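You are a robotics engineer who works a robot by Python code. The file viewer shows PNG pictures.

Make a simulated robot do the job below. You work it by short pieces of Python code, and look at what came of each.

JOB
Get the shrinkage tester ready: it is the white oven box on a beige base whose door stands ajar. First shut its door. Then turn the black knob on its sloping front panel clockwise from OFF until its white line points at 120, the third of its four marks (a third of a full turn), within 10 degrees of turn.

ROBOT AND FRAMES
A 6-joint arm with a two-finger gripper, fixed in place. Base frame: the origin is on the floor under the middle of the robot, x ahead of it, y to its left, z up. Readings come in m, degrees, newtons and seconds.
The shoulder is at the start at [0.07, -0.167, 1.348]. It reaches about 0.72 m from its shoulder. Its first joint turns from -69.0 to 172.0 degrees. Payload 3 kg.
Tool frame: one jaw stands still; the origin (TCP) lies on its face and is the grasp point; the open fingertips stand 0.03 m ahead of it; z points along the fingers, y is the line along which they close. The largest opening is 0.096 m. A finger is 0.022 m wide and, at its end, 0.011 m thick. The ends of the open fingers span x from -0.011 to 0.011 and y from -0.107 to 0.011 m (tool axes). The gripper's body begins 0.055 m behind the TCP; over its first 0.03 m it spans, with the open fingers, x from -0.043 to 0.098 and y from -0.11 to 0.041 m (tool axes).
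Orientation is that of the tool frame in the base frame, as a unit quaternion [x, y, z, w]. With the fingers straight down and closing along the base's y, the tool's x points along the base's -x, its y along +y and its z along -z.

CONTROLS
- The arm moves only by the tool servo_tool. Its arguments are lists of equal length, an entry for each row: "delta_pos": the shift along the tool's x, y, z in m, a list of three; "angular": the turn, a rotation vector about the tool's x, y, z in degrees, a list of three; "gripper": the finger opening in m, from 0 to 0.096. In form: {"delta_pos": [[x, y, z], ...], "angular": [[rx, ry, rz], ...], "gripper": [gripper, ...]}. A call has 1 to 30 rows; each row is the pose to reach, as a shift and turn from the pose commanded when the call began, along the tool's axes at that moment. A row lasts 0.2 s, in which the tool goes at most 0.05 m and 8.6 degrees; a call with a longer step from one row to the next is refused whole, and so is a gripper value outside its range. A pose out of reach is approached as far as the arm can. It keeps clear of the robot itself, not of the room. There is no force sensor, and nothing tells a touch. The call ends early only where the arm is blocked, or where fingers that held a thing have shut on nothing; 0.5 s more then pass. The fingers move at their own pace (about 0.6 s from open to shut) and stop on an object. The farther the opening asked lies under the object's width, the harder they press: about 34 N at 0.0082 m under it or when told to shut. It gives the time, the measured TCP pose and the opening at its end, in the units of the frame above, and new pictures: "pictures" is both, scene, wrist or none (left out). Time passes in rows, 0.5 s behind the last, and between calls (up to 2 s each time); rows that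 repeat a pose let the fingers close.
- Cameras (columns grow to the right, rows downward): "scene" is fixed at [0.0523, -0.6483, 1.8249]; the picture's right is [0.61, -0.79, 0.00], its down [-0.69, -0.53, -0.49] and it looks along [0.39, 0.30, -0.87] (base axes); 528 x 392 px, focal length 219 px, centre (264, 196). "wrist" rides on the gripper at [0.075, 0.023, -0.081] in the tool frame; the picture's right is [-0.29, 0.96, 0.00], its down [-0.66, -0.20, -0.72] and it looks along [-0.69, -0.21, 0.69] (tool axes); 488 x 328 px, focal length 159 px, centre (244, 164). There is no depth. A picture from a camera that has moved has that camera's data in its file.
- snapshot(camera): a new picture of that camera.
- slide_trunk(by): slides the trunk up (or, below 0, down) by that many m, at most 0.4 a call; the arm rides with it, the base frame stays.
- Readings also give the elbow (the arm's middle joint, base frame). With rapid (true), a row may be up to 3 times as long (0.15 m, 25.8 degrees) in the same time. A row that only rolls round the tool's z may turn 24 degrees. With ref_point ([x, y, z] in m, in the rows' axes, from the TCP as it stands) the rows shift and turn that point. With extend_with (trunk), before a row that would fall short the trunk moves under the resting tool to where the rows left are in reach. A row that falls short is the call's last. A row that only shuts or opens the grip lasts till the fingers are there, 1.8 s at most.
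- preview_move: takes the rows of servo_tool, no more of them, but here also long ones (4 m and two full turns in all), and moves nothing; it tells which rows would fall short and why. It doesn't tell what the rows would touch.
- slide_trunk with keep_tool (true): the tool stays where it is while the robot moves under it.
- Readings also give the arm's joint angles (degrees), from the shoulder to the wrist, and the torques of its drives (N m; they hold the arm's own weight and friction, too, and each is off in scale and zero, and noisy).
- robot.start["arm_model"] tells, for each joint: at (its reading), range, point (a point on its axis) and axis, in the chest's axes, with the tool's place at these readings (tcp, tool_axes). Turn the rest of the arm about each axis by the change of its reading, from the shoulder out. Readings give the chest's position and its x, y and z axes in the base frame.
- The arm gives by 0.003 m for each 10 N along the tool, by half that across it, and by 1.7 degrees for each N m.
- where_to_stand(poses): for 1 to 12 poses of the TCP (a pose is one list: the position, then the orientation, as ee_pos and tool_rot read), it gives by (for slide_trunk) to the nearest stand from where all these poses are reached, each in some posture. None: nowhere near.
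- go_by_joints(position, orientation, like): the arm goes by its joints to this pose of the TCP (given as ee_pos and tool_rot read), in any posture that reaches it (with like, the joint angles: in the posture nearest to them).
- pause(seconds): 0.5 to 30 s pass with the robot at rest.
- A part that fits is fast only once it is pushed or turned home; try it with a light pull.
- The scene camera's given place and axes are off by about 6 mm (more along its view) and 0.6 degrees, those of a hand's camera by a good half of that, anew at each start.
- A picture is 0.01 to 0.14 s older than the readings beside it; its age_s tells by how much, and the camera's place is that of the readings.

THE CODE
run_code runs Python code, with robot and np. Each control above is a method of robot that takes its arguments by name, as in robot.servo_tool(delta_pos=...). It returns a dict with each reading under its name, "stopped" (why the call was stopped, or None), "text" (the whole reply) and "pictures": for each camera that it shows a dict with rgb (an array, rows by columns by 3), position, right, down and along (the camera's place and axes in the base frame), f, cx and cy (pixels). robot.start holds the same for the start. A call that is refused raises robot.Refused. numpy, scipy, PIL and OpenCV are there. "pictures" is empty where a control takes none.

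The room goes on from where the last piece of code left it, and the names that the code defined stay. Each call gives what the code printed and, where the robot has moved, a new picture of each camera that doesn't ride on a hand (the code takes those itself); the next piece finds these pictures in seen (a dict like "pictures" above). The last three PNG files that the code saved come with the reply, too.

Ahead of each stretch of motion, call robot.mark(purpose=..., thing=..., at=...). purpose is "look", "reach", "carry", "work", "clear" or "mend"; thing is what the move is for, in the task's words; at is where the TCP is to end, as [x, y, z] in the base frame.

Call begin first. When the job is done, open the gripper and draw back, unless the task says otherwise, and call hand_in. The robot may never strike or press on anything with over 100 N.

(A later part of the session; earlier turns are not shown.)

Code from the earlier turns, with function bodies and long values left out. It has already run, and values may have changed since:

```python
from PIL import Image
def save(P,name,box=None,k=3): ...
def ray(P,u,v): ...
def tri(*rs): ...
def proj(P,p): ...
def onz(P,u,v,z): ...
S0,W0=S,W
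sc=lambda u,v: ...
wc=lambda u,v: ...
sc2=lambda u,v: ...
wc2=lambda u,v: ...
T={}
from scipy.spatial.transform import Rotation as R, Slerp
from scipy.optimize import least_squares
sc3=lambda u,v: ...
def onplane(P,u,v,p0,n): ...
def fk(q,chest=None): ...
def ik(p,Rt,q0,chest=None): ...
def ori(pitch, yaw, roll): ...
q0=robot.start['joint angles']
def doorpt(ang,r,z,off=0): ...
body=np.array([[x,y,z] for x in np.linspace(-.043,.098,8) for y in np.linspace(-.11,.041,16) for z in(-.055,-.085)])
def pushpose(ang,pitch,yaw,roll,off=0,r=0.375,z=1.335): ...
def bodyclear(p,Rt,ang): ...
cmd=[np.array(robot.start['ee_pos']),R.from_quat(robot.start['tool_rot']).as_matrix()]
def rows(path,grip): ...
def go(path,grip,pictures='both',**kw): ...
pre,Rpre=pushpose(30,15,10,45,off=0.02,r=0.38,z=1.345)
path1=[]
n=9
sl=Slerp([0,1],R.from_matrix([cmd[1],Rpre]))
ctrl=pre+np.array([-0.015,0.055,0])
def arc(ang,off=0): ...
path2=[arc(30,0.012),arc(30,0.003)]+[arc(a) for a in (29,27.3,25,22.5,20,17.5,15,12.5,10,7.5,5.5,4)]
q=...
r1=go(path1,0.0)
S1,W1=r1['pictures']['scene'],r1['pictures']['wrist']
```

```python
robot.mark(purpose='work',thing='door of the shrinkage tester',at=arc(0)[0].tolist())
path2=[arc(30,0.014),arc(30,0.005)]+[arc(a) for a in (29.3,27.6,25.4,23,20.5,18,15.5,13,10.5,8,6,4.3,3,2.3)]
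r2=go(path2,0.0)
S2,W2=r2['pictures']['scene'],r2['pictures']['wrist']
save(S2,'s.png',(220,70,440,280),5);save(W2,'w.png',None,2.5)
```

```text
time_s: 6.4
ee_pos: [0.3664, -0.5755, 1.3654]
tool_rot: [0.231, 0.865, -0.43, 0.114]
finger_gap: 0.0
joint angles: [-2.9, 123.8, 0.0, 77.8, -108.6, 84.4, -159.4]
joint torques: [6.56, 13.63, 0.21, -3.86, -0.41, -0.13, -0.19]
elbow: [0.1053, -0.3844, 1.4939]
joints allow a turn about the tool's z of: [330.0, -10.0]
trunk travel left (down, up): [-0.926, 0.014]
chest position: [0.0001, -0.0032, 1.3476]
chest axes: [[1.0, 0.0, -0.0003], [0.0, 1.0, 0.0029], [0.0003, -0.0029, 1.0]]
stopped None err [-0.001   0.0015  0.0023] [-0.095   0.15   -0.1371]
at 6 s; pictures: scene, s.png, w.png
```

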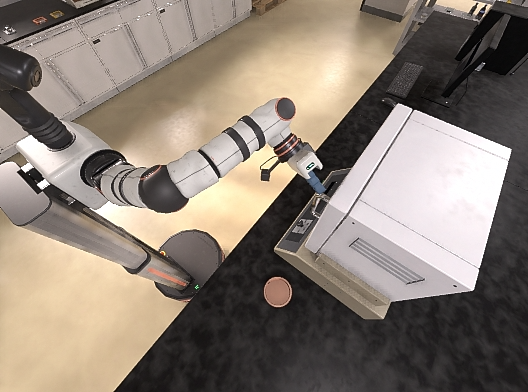

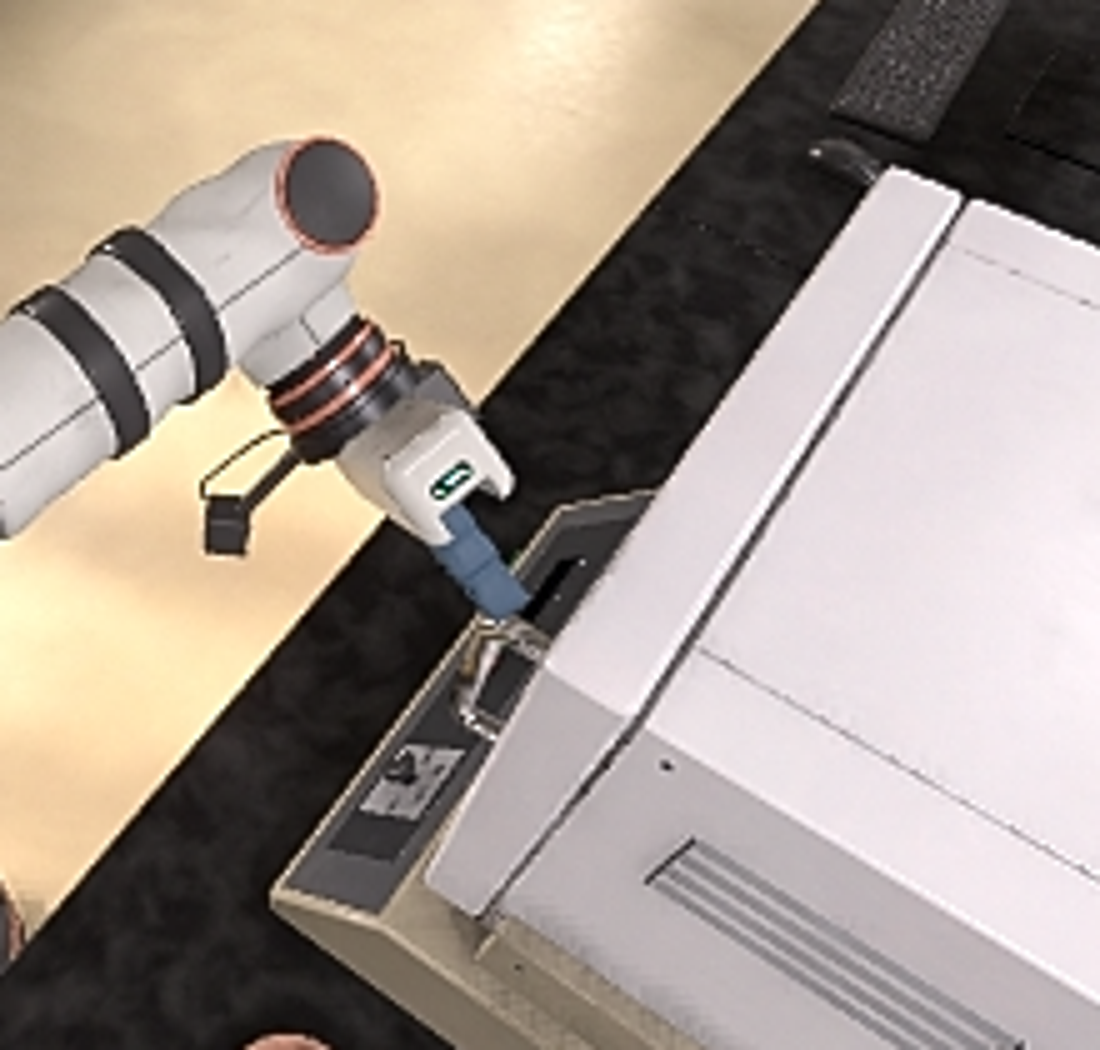

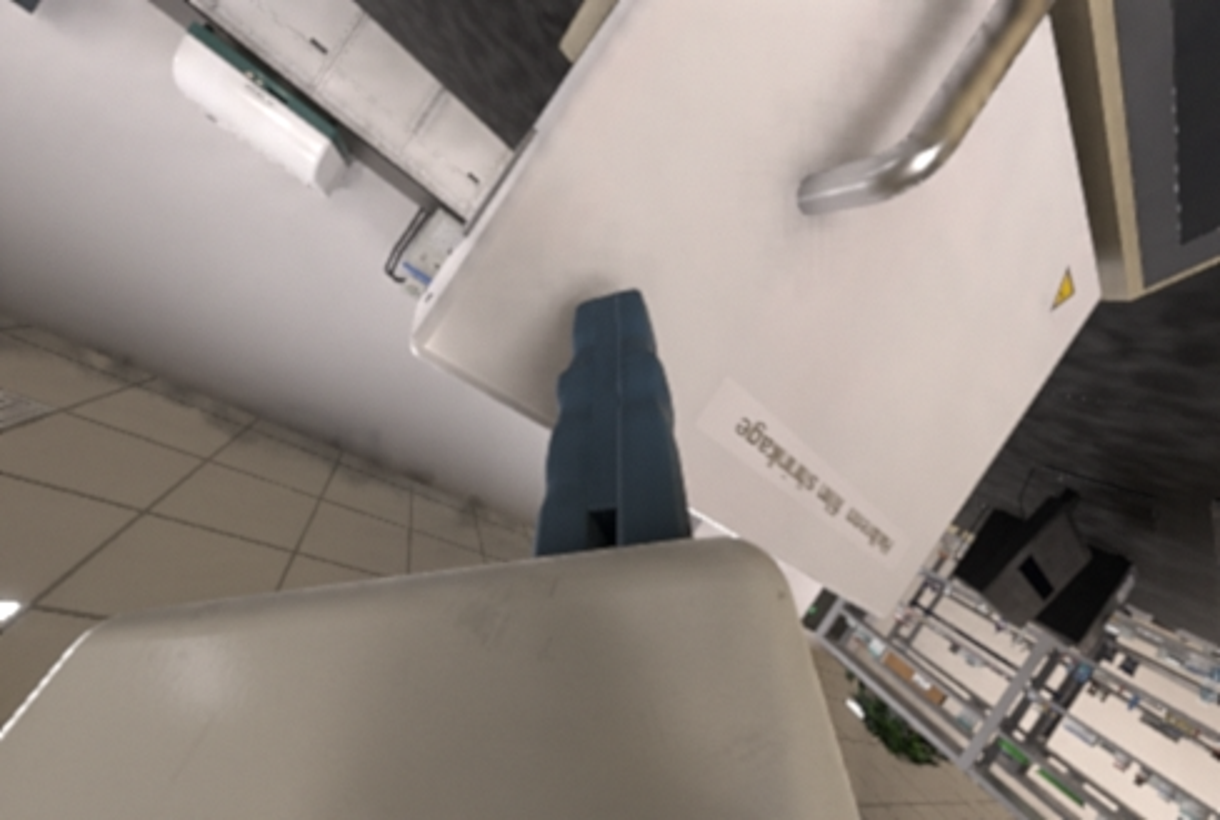

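```python
sc4=lambda u,v:(220+u/5,70+v/5)
for n,p in dict(fo=(546,662),ho=(890,165),fi=(634,718),hi=(962,196),of=(643,724),oh=(971,199)).items(): print(n,onz(S2,*sc4(*p),1.389))
print(tri(ray(S2,*sc4(546,662)),ray(W2,*wc(414,352))))
ims=[robot.snapshot(camera='scene')['pictures']['scene'] for _ in range(4)]
Sa=dict(ims[0]);Sa['rgb']=np.mean([i['rgb'] for i in ims],0)
save(Sa,'s.png',(295,95,425,265),7)
save(Sa,'s2.png',(295,185,375,265),12)
```

```text
fo [ 0.3211 -0.6267  1.389 ]
ho [ 0.7417 -0.6248  1.389 ]
fi [ 0.3202 -0.6708  1.389 ]
hi [ 0.7408 -0.6684  1.389 ]
of [ 0.32   -0.6753  1.389 ]
oh [ 0.7414 -0.6735  1.389 ]
(array([ 0.3215, -0.6266,  1.3894]), [0.0006, 0.0006])
at 6 s; pictures: s.png, s2.png
```

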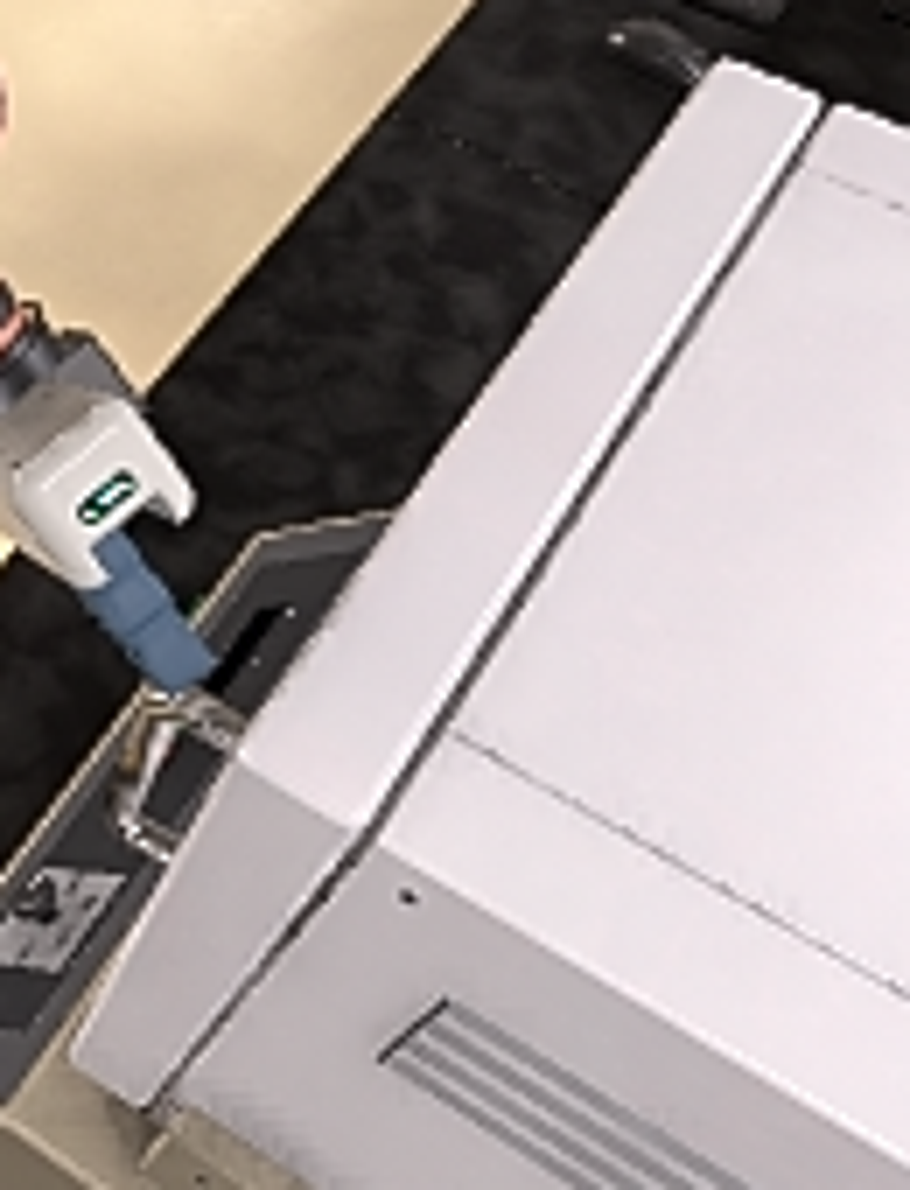

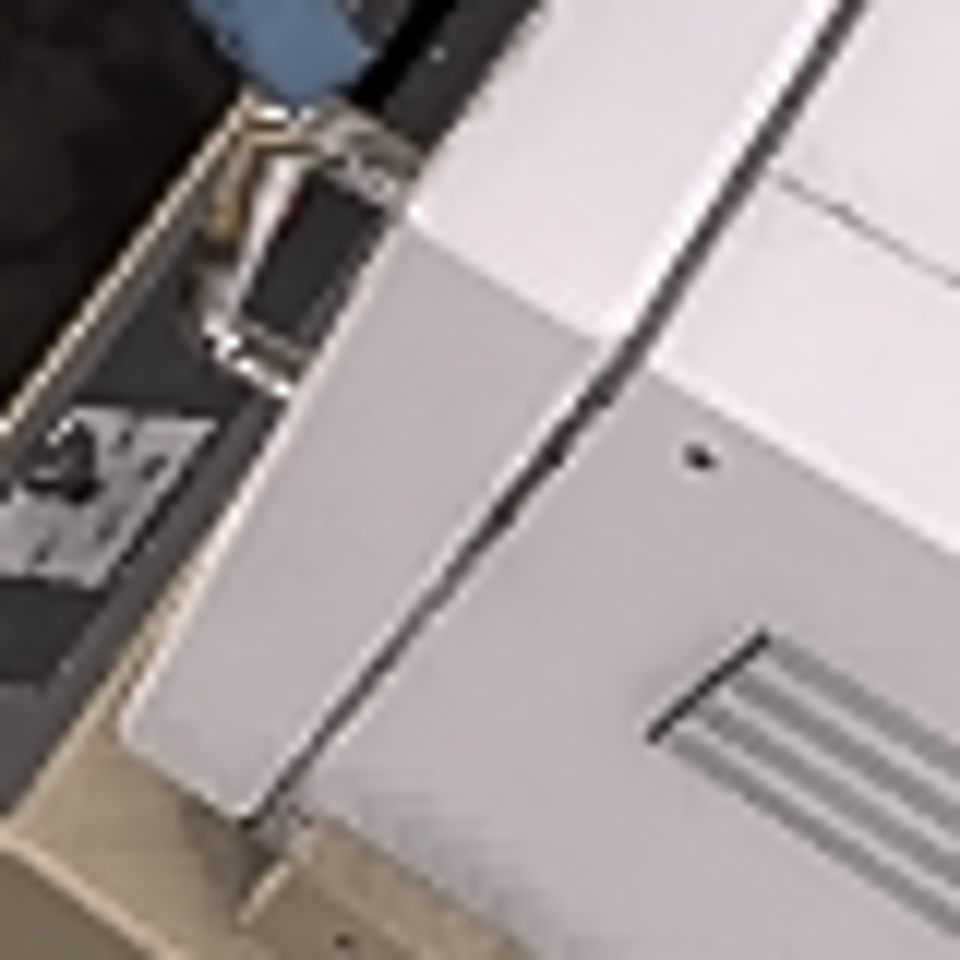

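```python
nP=np.array([-0.004,0.797,0.604]);nP/=np.linalg.norm(nP)
P0=(T['plate a'][0]+T['plate b'][0])/2
cs=[onplane(S0,*sc2(*p),P0,nP) for p in [(460,648),(322,620),(578,480),(422,465)]]
print(cs,np.mean(cs,0))
for h in (0,0.01,0.02,0.03):
    e=np.array([onplane(W0,*wc2(*p),P0+nP*h,nP) for p in [(493,471),(457,471),(529,471),(493,437),(493,506)]])
    print(h,e[0],np.linalg.norm(e[1]-e[2]),np.linalg.norm(e[3]-e[4]),onplane(S0,*sc2(415,510),P0+nP*h,nP))
Rk=ori(53,0,30)
B=np.mean(cs,0)
preK=B+nP*0.11+Rk@[0,0.028,0];print(preK)
for dz in (0.2,0.25,0.3):
    print(dz,ik(preK+[0,0,dz],Rk,r2['joint angles'])[0].round(0),[ik(B+nP*0.035+ori(53,0,r)@[0,0.015,0]+[0,0,dz],ori(53,0,r),r2['joint angles'])[0].round(0) for r in (30,150)])
```

```text
[array([ 0.3738, -0.596 ,  1.004 ]), array([ 0.3778, -0.5476,  0.9401]), array([ 0.4481, -0.5957,  1.0041]), array([ 0.452 , -0.5427,  0.9341])] [ 0.4129 -0.5705  0.9706]
0 [ 0.4148 -0.569   0.9686] 0.03306115113273596 0.032198764477796495 [ 0.4306 -0.5516  0.9457]
0.01 [ 0.4122 -0.5629  0.977 ] 0.03242876509297197 0.03158287397018376 [ 0.4223 -0.5537  0.965 ]
0.02 [ 0.4096 -0.5567  0.9854] 0.031796379053208146 0.030966983462570832 [ 0.414  -0.5558  0.9843]
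0.03 [ 0.407  -0.5505  0.9938] 0.03116399301344422 0.030351092954958223 [ 0.4056 -0.558   1.0036]
[ 0.4265 -0.4683  1.0176]
0.2 [ -38.  145.    0.   85.  -93.   68. -123.] [array([ -44.,  135.,    0.,   76.,  -99.,   62., -128.]), array([ -41.,  133.,    0.,   74., -100.,   63.,  -13.])]
0.25 [ -30.  145.    0.   85.  -91.   72. -130.] [array([ -35.,  134.,    0.,   77.,  -99.,   67., -134.]), array([-32., 133.,   0.,  74., -99.,  68., -20.])]
0.3 [ -24.  146.    0.   82.  -88.   76. -138.] [array([ -28.,  135.,    0.,   76.,  -97.,   71., -142.]), array([-26., 134.,   0.,  72., -97.,  72., -27.])]
at 6 s; pictures: none, as the robot has not moved
```

```python
B=np.array([0.414,-0.570,0.970])
preK=B+nP*0.105+Rk@[0,0.021,0]
top=preK+[0,0,0.28]
pa=cmd[0].copy();ctrl=np.array([top[0]-0.015,top[1]-0.005,pa[2]-0.005])
path3=[]
for i in range(1,8):
    t=i/7;s=t*t*(3-2*t);path3.append(((1-s)**2*pa+2*s*(1-s)*ctrl+s*s*top,Rk))
g=[0,0.02,0.04,0.05,0.05,0.05,0.05]
ft=np.array([[x,y,0.03] for x in(-.011,.011) for y in(-.061,.011)])
print(top,(np.r_[ft,body]@Rk.T+top)[:,1].min())
pv=robot.preview_move(**rows(path3,g))['text'];print(pv)
assert 'every row' in pv
robot.mark(purpose='reach',thing='black knob',at=preK.tolist())
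r3=go(path3,g,pictures='wrist');W3=r3['pictures']['wrist']
assert r3['stopped'] is None and np.linalg.norm(np.array(r3['ee_pos'])-top)<0.006
r4=robot.slide_trunk(by=-0.28);print(r4['text'])
cmd[0]=cmd[0]+[0,0,-0.28]
def avg(cam,n=4):
    ims=[robot.snapshot(camera=cam)['pictures'][cam] for _ in range(n)]
    P=dict(ims[-1]);P['rgb']=np.mean([i['rgb'] for i in ims],0);return P
W4=avg('wrist');S4=avg('scene')
save(W4,'w.png',None,2.5)
u,v=proj(W4,B);box=(int(u)-45,int(v)-45,int(u)+45,int(v)+45);print(box);save(W4,'w2.png',box,11)
```

```text
[ 0.4241 -0.4754  1.2989] -0.5344332473556557
every row is in reach
time_s: 8.3
ee_pos: [0.4231, -0.4737, 1.2999]
tool_rot: [0.232, 0.863, -0.433, 0.115]
finger_gap: 0.0498
joint angles: [-25.3, 144.3, 0.0, 84.4, -90.4, 75.2, -134.9]
joint torques: [8.85, 8.02, 0.29, -4.78, -0.4, 0.4, -0.2]
elbow: [0.1823, -0.322, 1.5305]
joints allow a turn about the tool's z of: [300.0, -30.0]
trunk travel left (down, up): [-0.926, 0.014]
chest position: [0.0015, -0.0035, 1.348]
chest axes: [[1.0, 0.0, -0.0007], [0.0, 1.0, 0.0024], [0.0007, -0.0024, 1.0]]
stopped None err [-0.001   0.0017  0.001 ] [ 0.2877 -0.0058  0.0248]
time_s: 12.2
ee_pos: [0.4226, -0.4726, 1.0191]
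tool_rot: [0.231, 0.863, -0.433, 0.115]
finger_gap: 0.0498
joint angles: [-25.3, 144.3, 0.0, 84.4, -90.3, 75.2, -135.0]
joint torques: [8.48, 8.79, 0.13, -5.61, -0.36, 0.24, -0.15]
elbow: [0.1854, -0.3213, 1.2514]
trunk travel left (down, up): [-0.646, 0.294]
chest position: [-0.0005, -0.0027, 1.0698]
chest axes: [[1.0, 0.0, -0.0006], [0.0, 1.0, 0.0023], [0.0006, -0.0023, 1.0]]
(182, 55, 272, 145)
at 12 s; pictures: scene, w.png, w2.png
```

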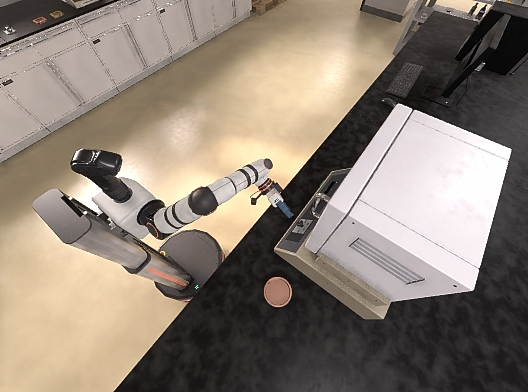

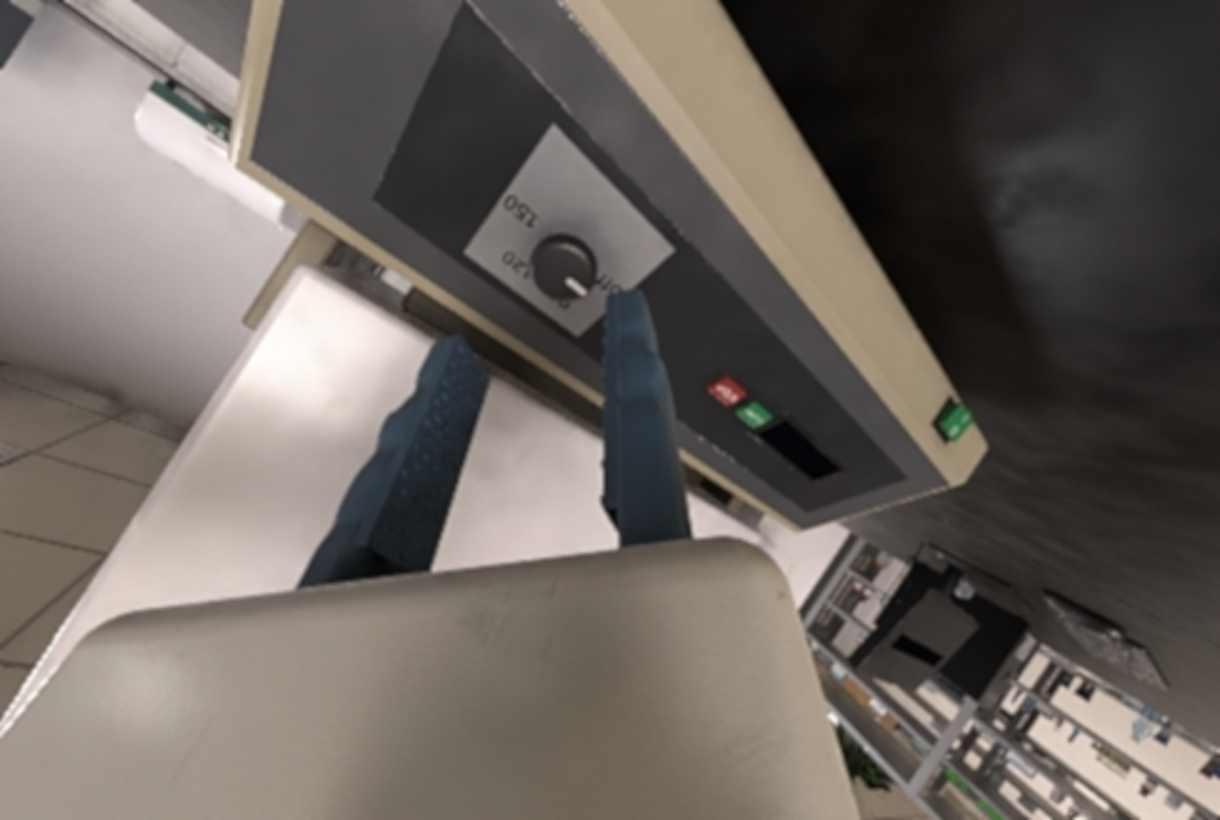

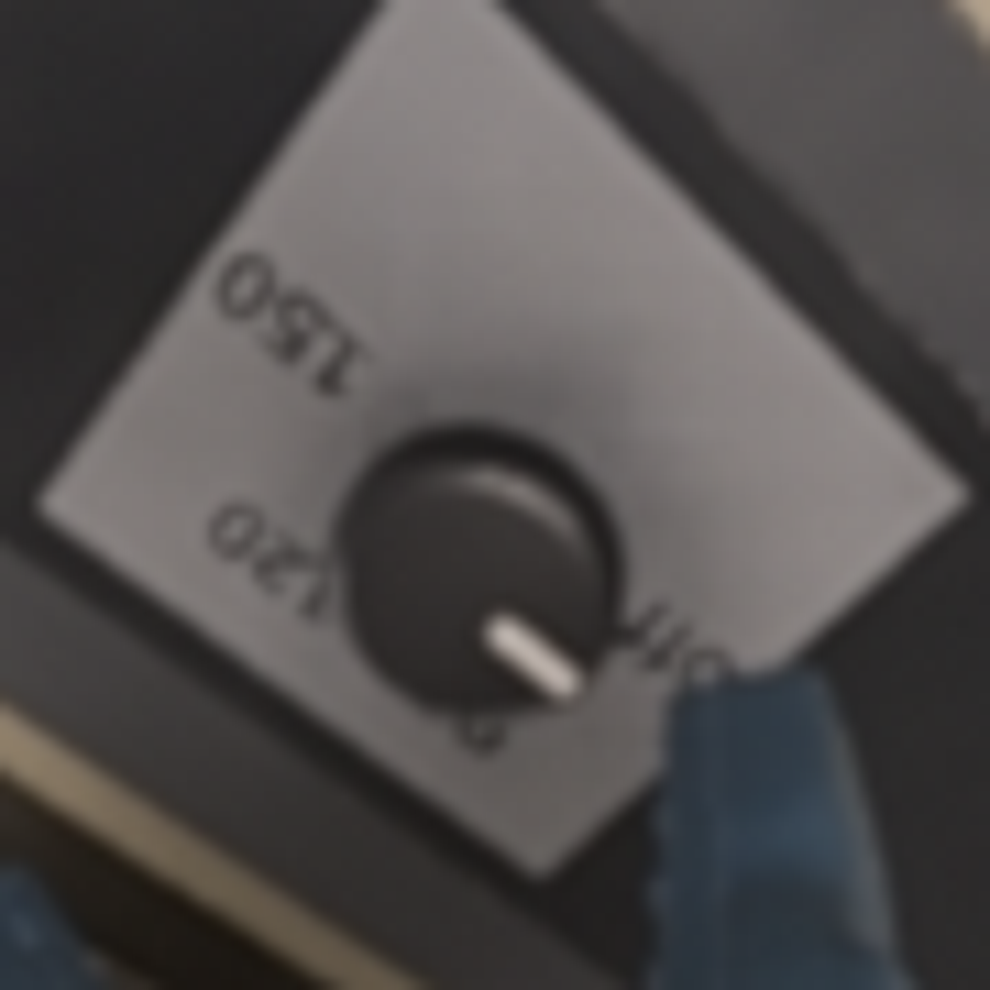

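```python
w4=lambda u,v:(182+u/11,55+v/11)
obs={
'plate a':[(S0,sc2(460,648)),(W0,wc2(352,438)),(W4,w4(33,503))],
'plate b':[(S0,sc2(322,620)),(W0,wc2(492,358)),(W4,wc(554,123))],
'plate c':[(S0,sc2(578,480)),(W4,w4(541,884))],
'plate d':[(S0,sc2(424,465)),(W4,w4(973,492))],
'in top':[(S0,sc2(405,750)),(W0,wc2(250,352)),(W4,wc(373,199))],
'in bot':[(S0,sc2(245,713)),(W0,wc2(440,255)),(W4,wc(465,0))],
'panel top':[(S0,sc2(365,872)),(W0,wc2(90,262)),(W4,wc(249,159)),(W1,wc(381,83))],
'red':[(S0,sc2(634,276)),(W4,wc(727,390))],
'green':[(S0,sc2(680,214)),(W4,wc(754,414))],
'sw':[(W0,wc2(853,752)),(W4,wc(956,420)),(W1,wc(745,210))],
}
for k,o in obs.items():
    print(k,*tri(*[ray(P,*uv) for P,uv in o]), '| wrist only', tri(*[ray(P,*uv) for P,uv in o if P is not S0]) if sum(P is not S0 for P,_ in o)>1 else '')
print('knob top',tri(ray(W4,*w4(476,590)),ray(W0,*wc2(493,471))),tri(ray(W4,*w4(476,590)),ray(S0,*sc2(415,510))))
save(W3,'w.png',None,2.5)
save(W4,'w2.png',(150,85,280,185),9)
save(S4,'s.png',(260,180,340,260),12)
```

```text
plate a [ 0.3757 -0.5961  0.9978] [0.0006, 0.0014, 0.0009] | wrist only (array([ 0.3756, -0.5973,  0.9971]), [0.001, 0.001])
plate b [ 0.3768 -0.5486  0.9415] [0.0009, 0.0018, 0.0012] | wrist only (array([ 0.3771, -0.5519,  0.9389]), [0.0009, 0.0009])
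plate c [ 0.4509 -0.5953  0.9987] [0.0002, 0.0002] | wrist only 
plate d [ 0.4489 -0.5442  0.9429] [0.0003, 0.0003] | wrist only 
in top [ 0.3337 -0.6016  1.0026] [0.0016, 0.0024, 0.0016] | wrist only (array([ 0.3331, -0.6056,  1.0008]), [0.0011, 0.0011])
in bot [ 0.3345 -0.5452  0.9349] [0.0006, 0.0017, 0.0013] | wrist only (array([ 0.3342, -0.5473,  0.9331]), [0.0012, 0.0012])
panel top [ 0.2889 -0.6147  1.019 ] [0.0022, 0.0028, 0.0018, 0.0008] | wrist only (array([ 0.2882, -0.6178,  1.0171]), [0.0015, 0.0004, 0.0015])
red [ 0.5445 -0.5682  0.9725] [0.0004, 0.0004] | wrist only 
green [ 0.5768 -0.5686  0.9731] [0.0005, 0.0005] | wrist only 
sw [ 0.7024 -0.5229  0.8919] [0.002, 0.0003, 0.0017] | wrist only (array([ 0.7024, -0.5229,  0.8919]), [0.002, 0.0003, 0.0017])
knob top (array([ 0.4127, -0.5597,  0.9811]), [0.0018, 0.0018]) (array([ 0.4142, -0.5557,  0.9824]), [0.0006, 0.0006])
at 12 s; pictures: w.png, w2.png, s.png
```

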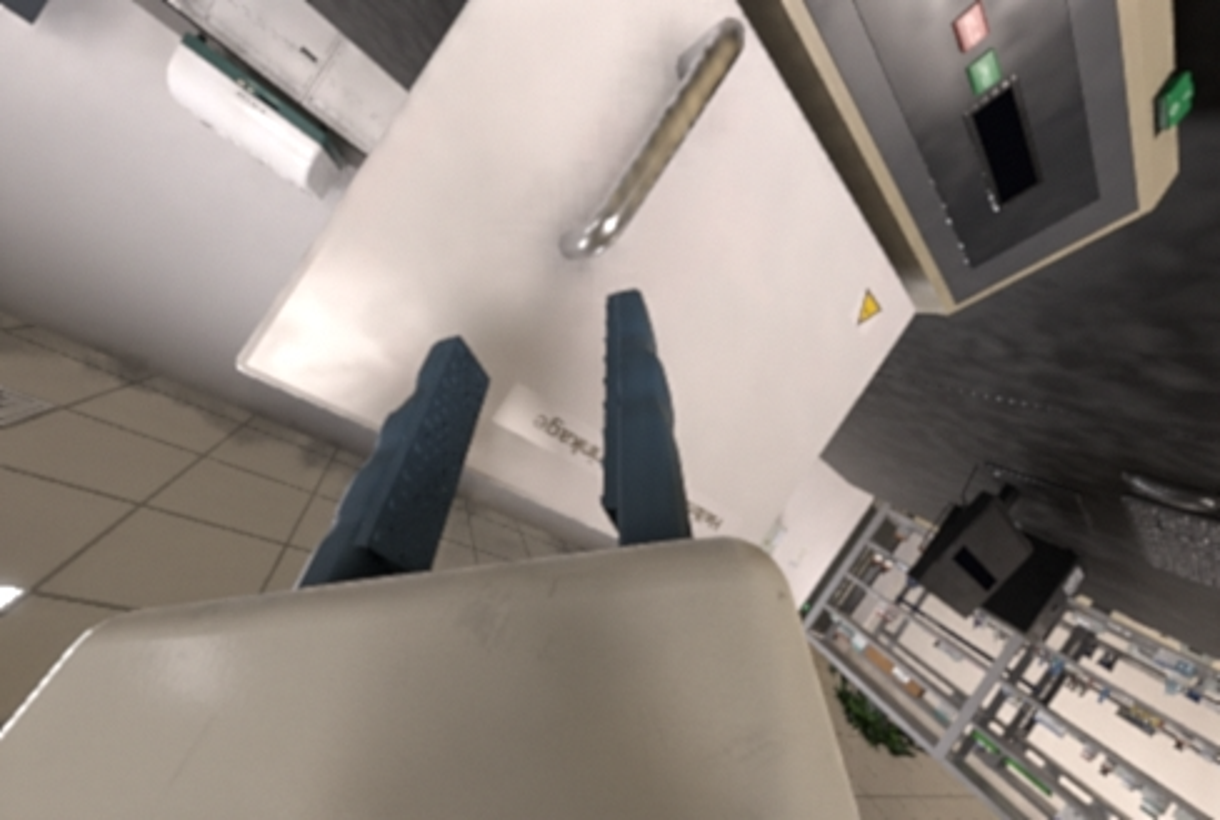

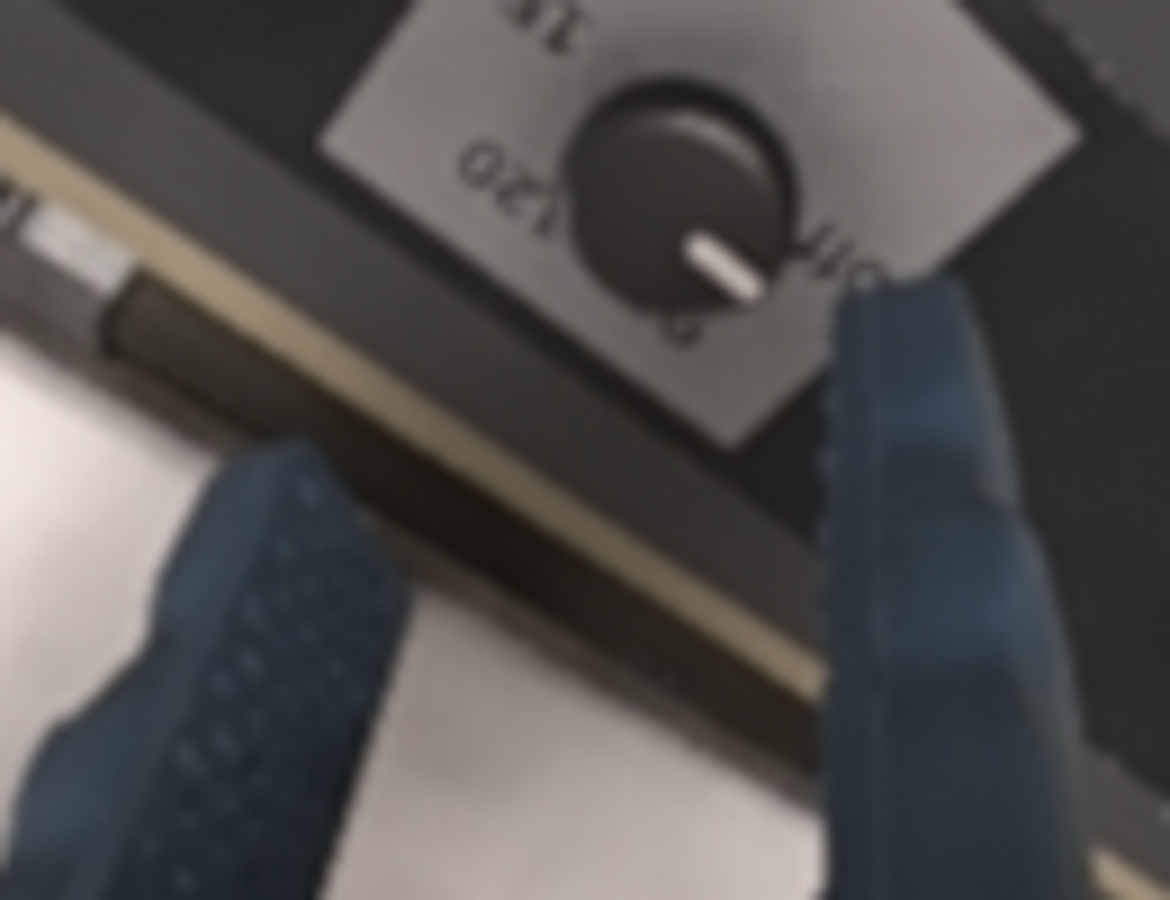

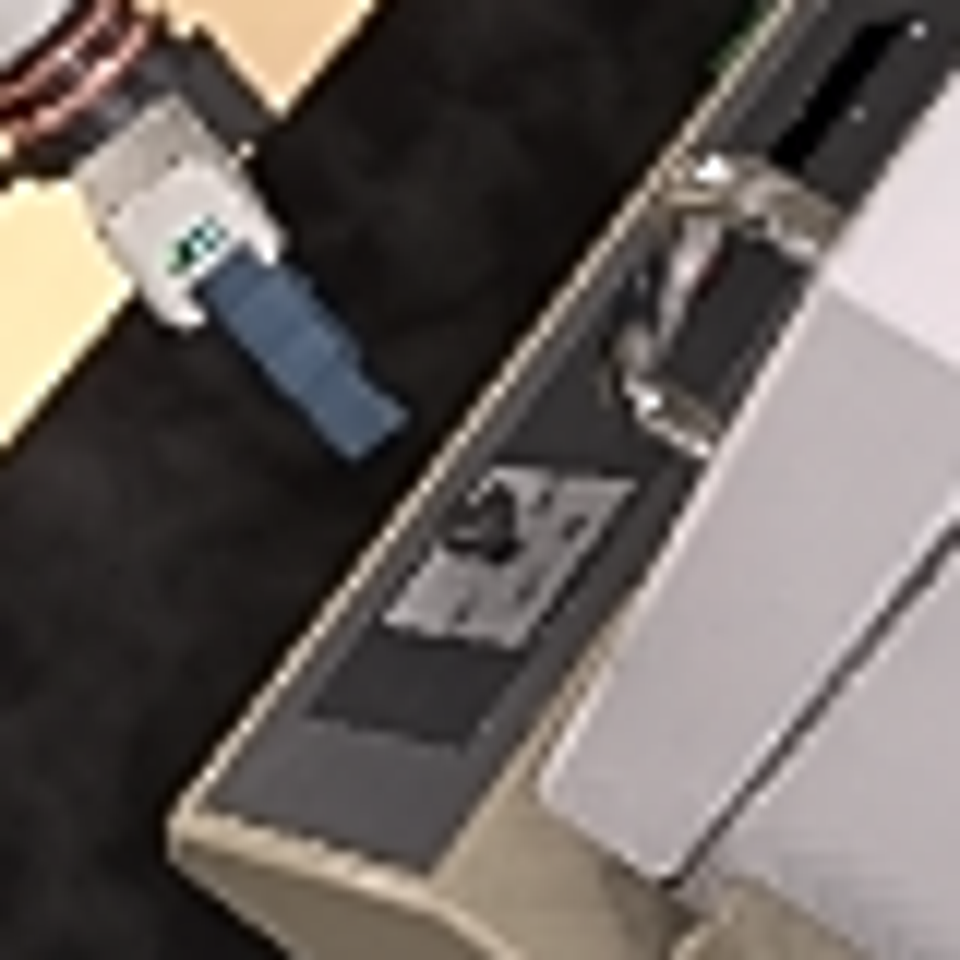

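```python
# wrist camera nominal in tool frame
Rt0=R.from_quat(robot.start['tool_rot']).as_matrix()
Cw=Rt0.T@np.array([W0['right'],W0['down'],W0['along']]).T; cw=Rt0.T@(W0['position']-np.array(robot.start['ee_pos']))
def toolof(P):
    Rt=np.array([P['right'],P['down'],P['along']]).T@np.linalg.inv(Cw);return P['position']-Rt@cw,Rt
def corr(P,x):
    e=x[:6] if P['f']>200 else x[6:12]
    C=np.array([P['right'],P['down'],P['along']]).T
    C2=C@R.from_rotvec(np.radians(e[3:])).as_matrix()
    Q=dict(P);Q.update(position=P['position']+C@e[:3]/1000,right=C2[:,0],down=C2[:,1],along=C2[:,2]);return Q
w5=lambda u,v:(150+u/9,85+v/9); s5=lambda u,v:(260+u/12,180+v/12)
def tp(P,l): p,r=toolof(P);return p+r@np.array(l)
fixed=[(W4,w5(303,437),tp(W4,[.011,-.0498,.03])),(W4,w5(415,590),tp(W4,[-.011,-.0498,.03])),(W4,w5(845,290),tp(W4,[.011,0,.03])),(W4,w5(960,277),tp(W4,[.011,.011,.03])),
(W0,wc(348,366),tp(W0,[.011,-.096,.03])),(W0,wc(386,403),tp(W0,[-.011,-.096,.03])),(S4,s5(352,462),tp(W4,[.011,-.061,.03])),(S4,s5(410,412),tp(W4,[-.011,-.061,.03]))]
for P,uv,p in fixed: print(proj(P,p)-uv)
free={'dto':[(S0,sc3(108,352)),(W1,wc(388,392))],'dti':[(S0,sc3(155,430)),(W1,wc(283,409))],'ot':[(S0,sc(437,581)),(W1,wc(161,492))],
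'dc':[(S2,sc4(546,662)),(W2,wc(414,352)),(W3,wc(237,368))],'dbi':[(S0,sc2(135,345)),(W0,wc2(590,405))],
'red':obs['red']+[(W3,wc(970,27))],'green':obs['green']+[(W3,wc(984,73))],'sw':obs['sw']+[(W3,wc(1177,99))]}
def frame(x):
    Rp=R.from_euler('z',x[15],degrees=True).as_matrix();s=np.radians(x[16])
    return x[12:15]/1000,Rp@[-1,0,0],Rp@[0,-np.cos(s),np.sin(s)],Rp@[0,np.sin(s),np.cos(s)]
def panelpts(x):
    c,r,u,n=frame(x);a,b,ir,il,it,ib,pr,pl,pt,pb,h,d=x[17:29]/1000
    f=lambda i,j,k=0:c+r*i+u*j+n*k
    return [(f(a,b),obs['plate a']),(f(a,-b),obs['plate b']),(f(-a,b),obs['plate c']),(f(-a,-b),obs['plate d']),
    (f(ir,it,d),obs['in top']),(f(ir,ib,d),obs['in bot']),(f(il,it,d),[(W4,wc(808,512)),(W3,wc(972,268))]),(f(il,ib,d),[(W4,wc(907,478)),(W3,wc(1099,198))]),
    (f(pr,pt,d),obs['panel top']),(f(pr,pb,d),[(S0,sc2(140,808)),(W0,wc2(403,120))]),(f(pl,pt,d),[(W4,wc(803,526)),(W3,wc(956,305))]),(f(pl,pb,d),[(W4,wc(949,485)),(W3,wc(1138,208))]),
    (f(0,0,h),[(W4,w4(476,590)),(W0,wc2(493,471)),(S0,sc2(415,510))])]
x0=np.r_[np.zeros(12),413,-571,970,0,52,37,37,80,-250,42,-42,125,-290,65,-65,20,-1]
x0=np.r_[x0,np.concatenate([tri(*[ray(P,*uv) for P,uv in o])[0]*1000 for o in free.values()])]
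def res(x):
    o=[x[:3]/[4,4,6],x[3:6]/0.4,x[6:9]/2,x[9:12]/0.25,[(x[28]+1)/1]]
    for P,uv,p in fixed:o.append((proj(corr(P,x),p)-uv)/1.0)
    for p,ob in panelpts(x)+[(x[29+3*i:32+3*i]/1000,ob) for i,ob in enumerate(free.values())]:
        for P,uv in ob:o.append((proj(corr(P,x),p)-uv)/0.5)
    return np.concatenate(o)
sol=least_squares(res,x0,loss='soft_l1');X=sol.x
sd=np.sqrt(np.diag(np.linalg.inv(sol.jac.T@sol.jac)))
print(X[:29].round(2));print(sd[:29].round(2));print(np.abs(res(X)).max(),res(X).std())
B,rP,uP,nP=frame(X)
from PIL import ImageDraw
def overlay(P,box,k,name,circles):
    Q=corr(P,X);im=Image.fromarray(np.clip(np.asarray(P['rgb'])*1.6,0,255).astype(np.uint8)).crop(box);im=im.resize((im.width*k,im.height*k),Image.BICUBIC);d=ImageDraw.Draw(im)
    for rad,h,col in circles:
        for t in np.radians(np.arange(0,360,10)):
            u,v=(proj(Q,B+nP*h+rad*(rP*np.cos(t)+uP*np.sin(t)))-box[:2])*k;d.ellipse([u-2,v-2,u+2,v+2],fill=col)
    im.save(name)
overlay(W4,(182,55,272,145),11,'w2.png',[(0.014,0,'red'),(0.014,X[27]/1000,'lime')])
```

```text
[0.7923 2.6837]
[1.017  3.6089]
[-4.6372  4.049 ]
[-4.0535  1.8434]
[1.5035 1.7868]
[2.2962 2.7028]
[1.4716 0.2243]
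[1.0478 0.8568]
[   2.39   -1.13   -5.59   -0.06    0.22    0.25   -0.64    1.09    3.23
   -0.07   -0.     -0.47  415.94 -576.87  970.97   -0.05   50.47   37.17
   37.36   79.45 -329.16   43.84  -43.78  125.01 -362.68   65.38  -64.77
   19.36   -1.41]
[3.29 2.46 4.7  0.18 0.21 0.24 0.63 0.58 0.96 0.1  0.11 0.08 0.59 1.2
 0.71 0.18 0.44 0.37 0.41 0.54 1.62 0.66 0.58 0.74 1.77 0.65 0.79 1.19
 0.79]
3.564042659704569 0.7144300687614139
at 12 s; pictures: w2.png
```

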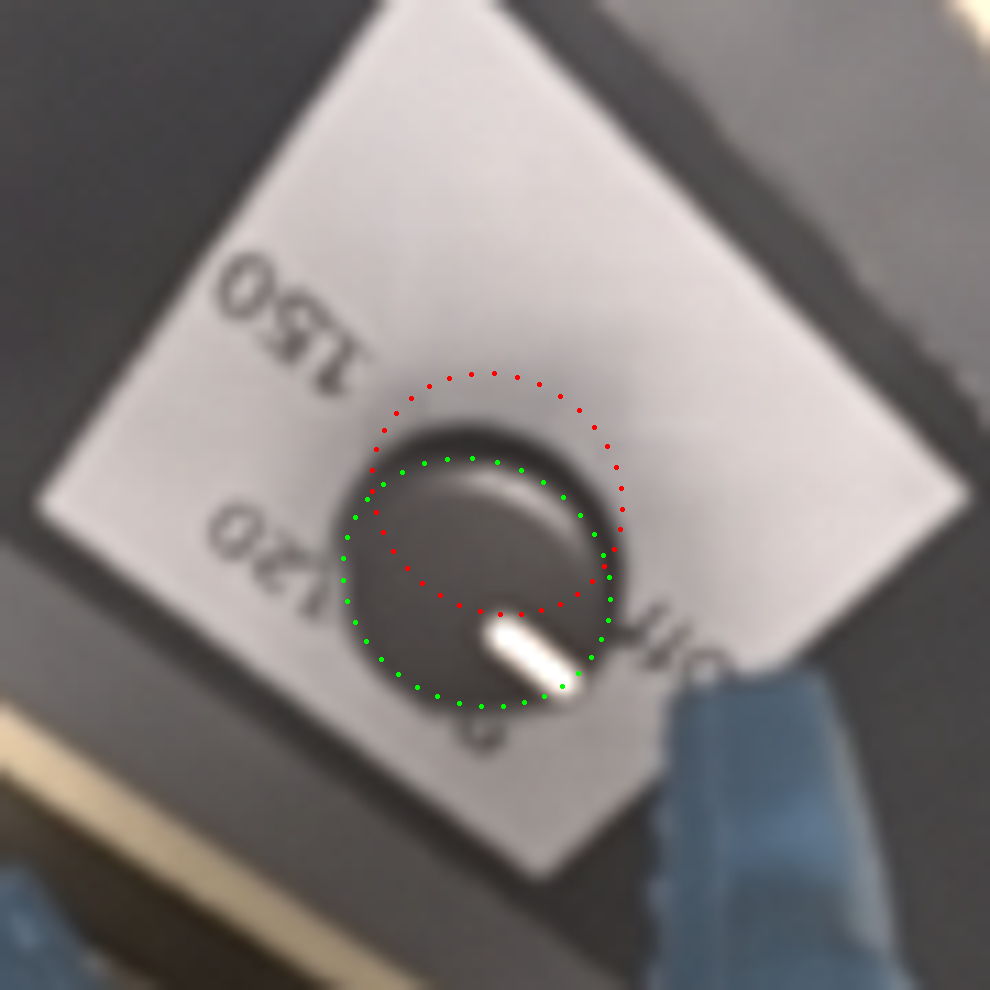

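```python
def crop(P,box,k,g=1.6): 
    im=Image.fromarray(np.clip(np.asarray(P['rgb']).astype(float)*g,0,255).astype(np.uint8)).crop(box);return im.resize((im.width*k,im.height*k),Image.BICUBIC)
box=(120,105,275,170);k=7
out=Image.new('RGB',(155*k,65*k*3))
for i,(P,gp) in enumerate([(W0,.0961),(W3,.0498),(W2,0)]):
    im=crop(P,box,k,1.3);d=ImageDraw.Draw(im)
    for Q,col in((P,'red'),(corr(P,X),'lime')):
      for x in(-.011,.011):
        for y in(0,.011,-gp,-gp-.011):
            u,v=(proj(Q,tp(P,[x,y,.03]))-box[:2])*k;d.ellipse([u-3,v-3,u+3,v+3],fill=col)
    out.paste(im,(0,65*k*i))
out.save('f.png')
```

```text
at 12 s; pictures: f.png
```

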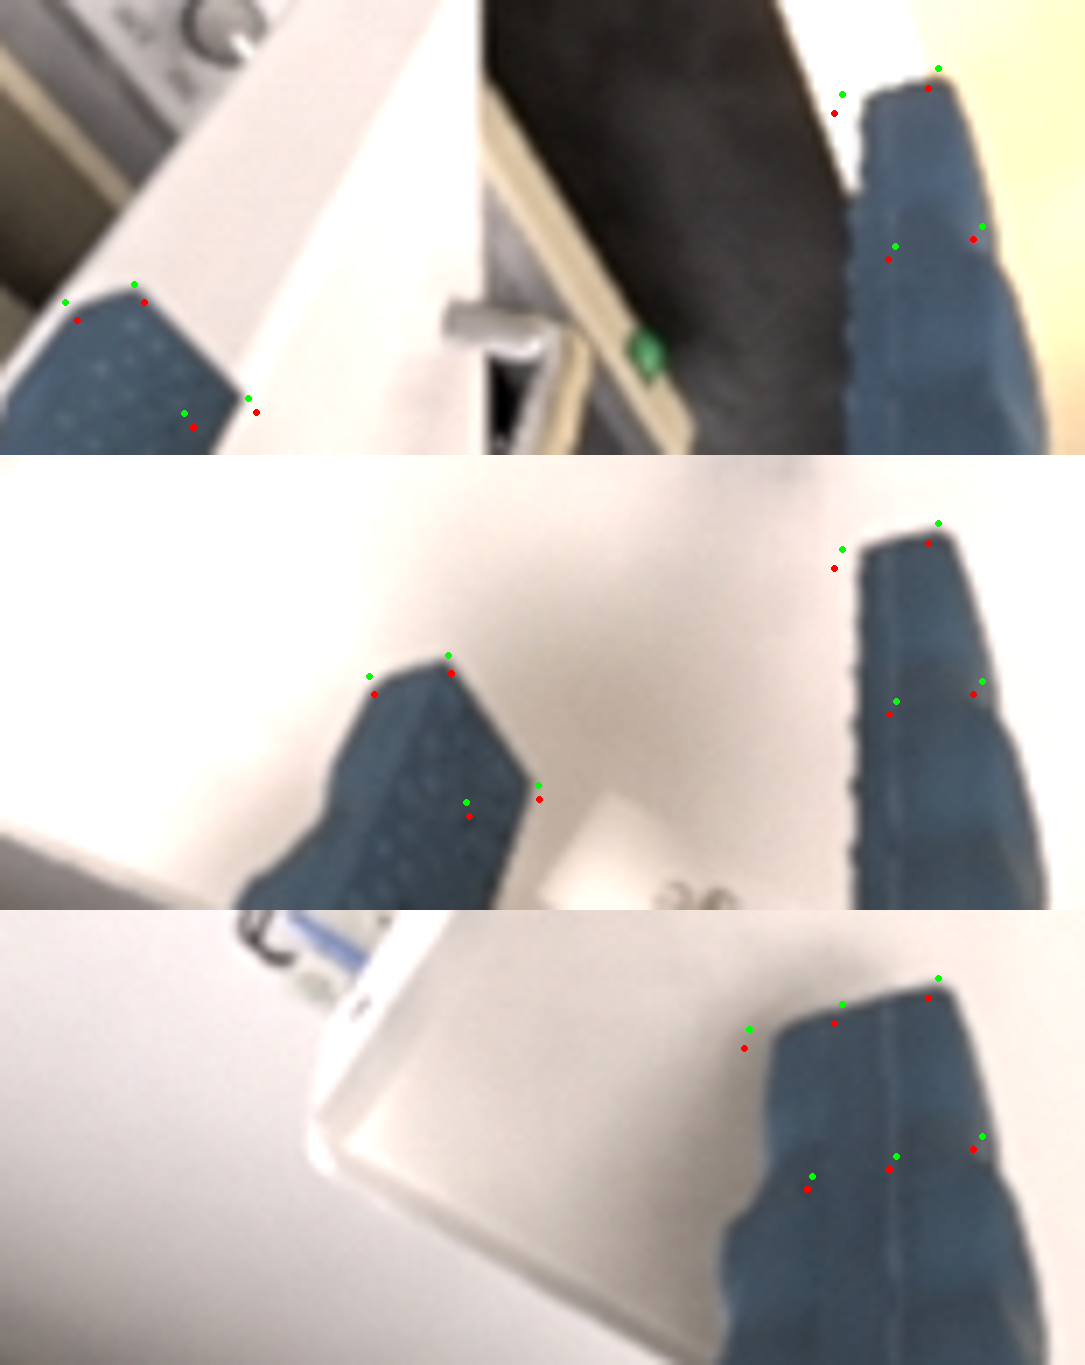

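```python
f7=lambda u,v,i:(120+u/7,105+(v-455*i)/7)
dl=0.0015
fixed=[(W4,f7(446,657,1),tp(W4,[.011,-.0498-dl,.03])),(W4,f7(535,783,1),tp(W4,[-.011,-.0498-dl,.03])),(W4,f7(858,548,1),tp(W4,[.011,dl,.03])),(W4,f7(952,526,1),tp(W4,[.011,.011+dl,.03])),
(W0,f7(135,285,0),tp(W0,[.011,-.0961-dl,.03])),(W0,f7(246,399,0),tp(W0,[-.011,-.0961-dl,.03])),(S4,s5(352,462),tp(W4,[.011,-.061-dl,.03])),(S4,s5(410,412),tp(W4,[-.011,-.061-dl,.03]))]
sol=least_squares(res,X,loss='soft_l1');X=sol.x;print(X[:29].round(2),res(X).std())
B,rP,uP,nP=frame(X)
def Rknob(roll): return np.array([rP,-uP,-nP]).T@R.from_euler('z',roll,degrees=True).as_matrix()
print(np.linalg.det(Rknob(0)),B)
bias=np.array(r4['ee_pos'])-cmd[0];print(bias)
Rk=Rknob(30)
tgt=B+nP*0.060+Rk@[0,0.020,0]-bias*0.7
def line(p1,R1,n):
    sl=Slerp([0,1],R.from_matrix([cmd[1],R1]));o=[]
    for i in range(1,n+1):
        t=i/n;s=t*t*(3-2*t);o.append((cmd[0]+(p1-cmd[0])*s,sl(s).as_matrix()))
    return o
robot.mark(purpose='reach',thing='black knob',at=(B+nP*0.036+Rk@[0,0.015,0]).tolist())
r5=go(line(tgt,Rk,5),0.05,pictures='none')
W5=avg('wrist');S5=avg('scene')
overlay(W5,(165,70,275,170),10,'w2.png',[(0.014,0,'red'),(0.014,X[27]/1000,'lime')])
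crop(W5,(165,70,275,170),10).save('w.png')
save(S5,'s.png',(270,195,330,255),16)
```

```text
[   2.16   -0.95   -6.25   -0.07    0.18    0.21   -1.      1.16    2.05
   -0.05    0.03   -0.45  415.35 -576.62  970.95    0.07   50.48   37.29
   37.48   79.69 -329.09   43.8   -43.98  125.44 -362.58   65.37  -64.83
   19.38   -1.25] 0.5654413676655947
0.9999999999999999 [ 0.4153 -0.5766  0.9709]
[-0.0015  0.0028  0.0002]
time_s: 13.6
ee_pos: [0.4248, -0.52, 0.9968]
tool_rot: [0.231, 0.873, -0.414, 0.11]
finger_gap: 0.0498
joint angles: [-28.1, 136.7, 0.0, 77.3, -93.6, 71.3, -141.1]
joint torques: [9.07, 10.29, 0.14, -4.76, -0.41, 0.23, -0.14]
elbow: [0.1842, -0.3476, 1.2251]
joints allow a turn about the tool's z of: [310.0, -30.0]
trunk travel left (down, up): [-0.646, 0.294]
chest position: [-0.0005, -0.0031, 1.0697]
chest axes: [[1.0, 0.0, -0.0005], [0.0, 1.0, 0.0026], [0.0005, -0.0026, 1.0]]
stopped None err [-0.0015  0.0012  0.0012] [ 0.2409 -0.1243 -0.2892]
at 14 s; pictures: scene, w2.png, w.png, s.png
```

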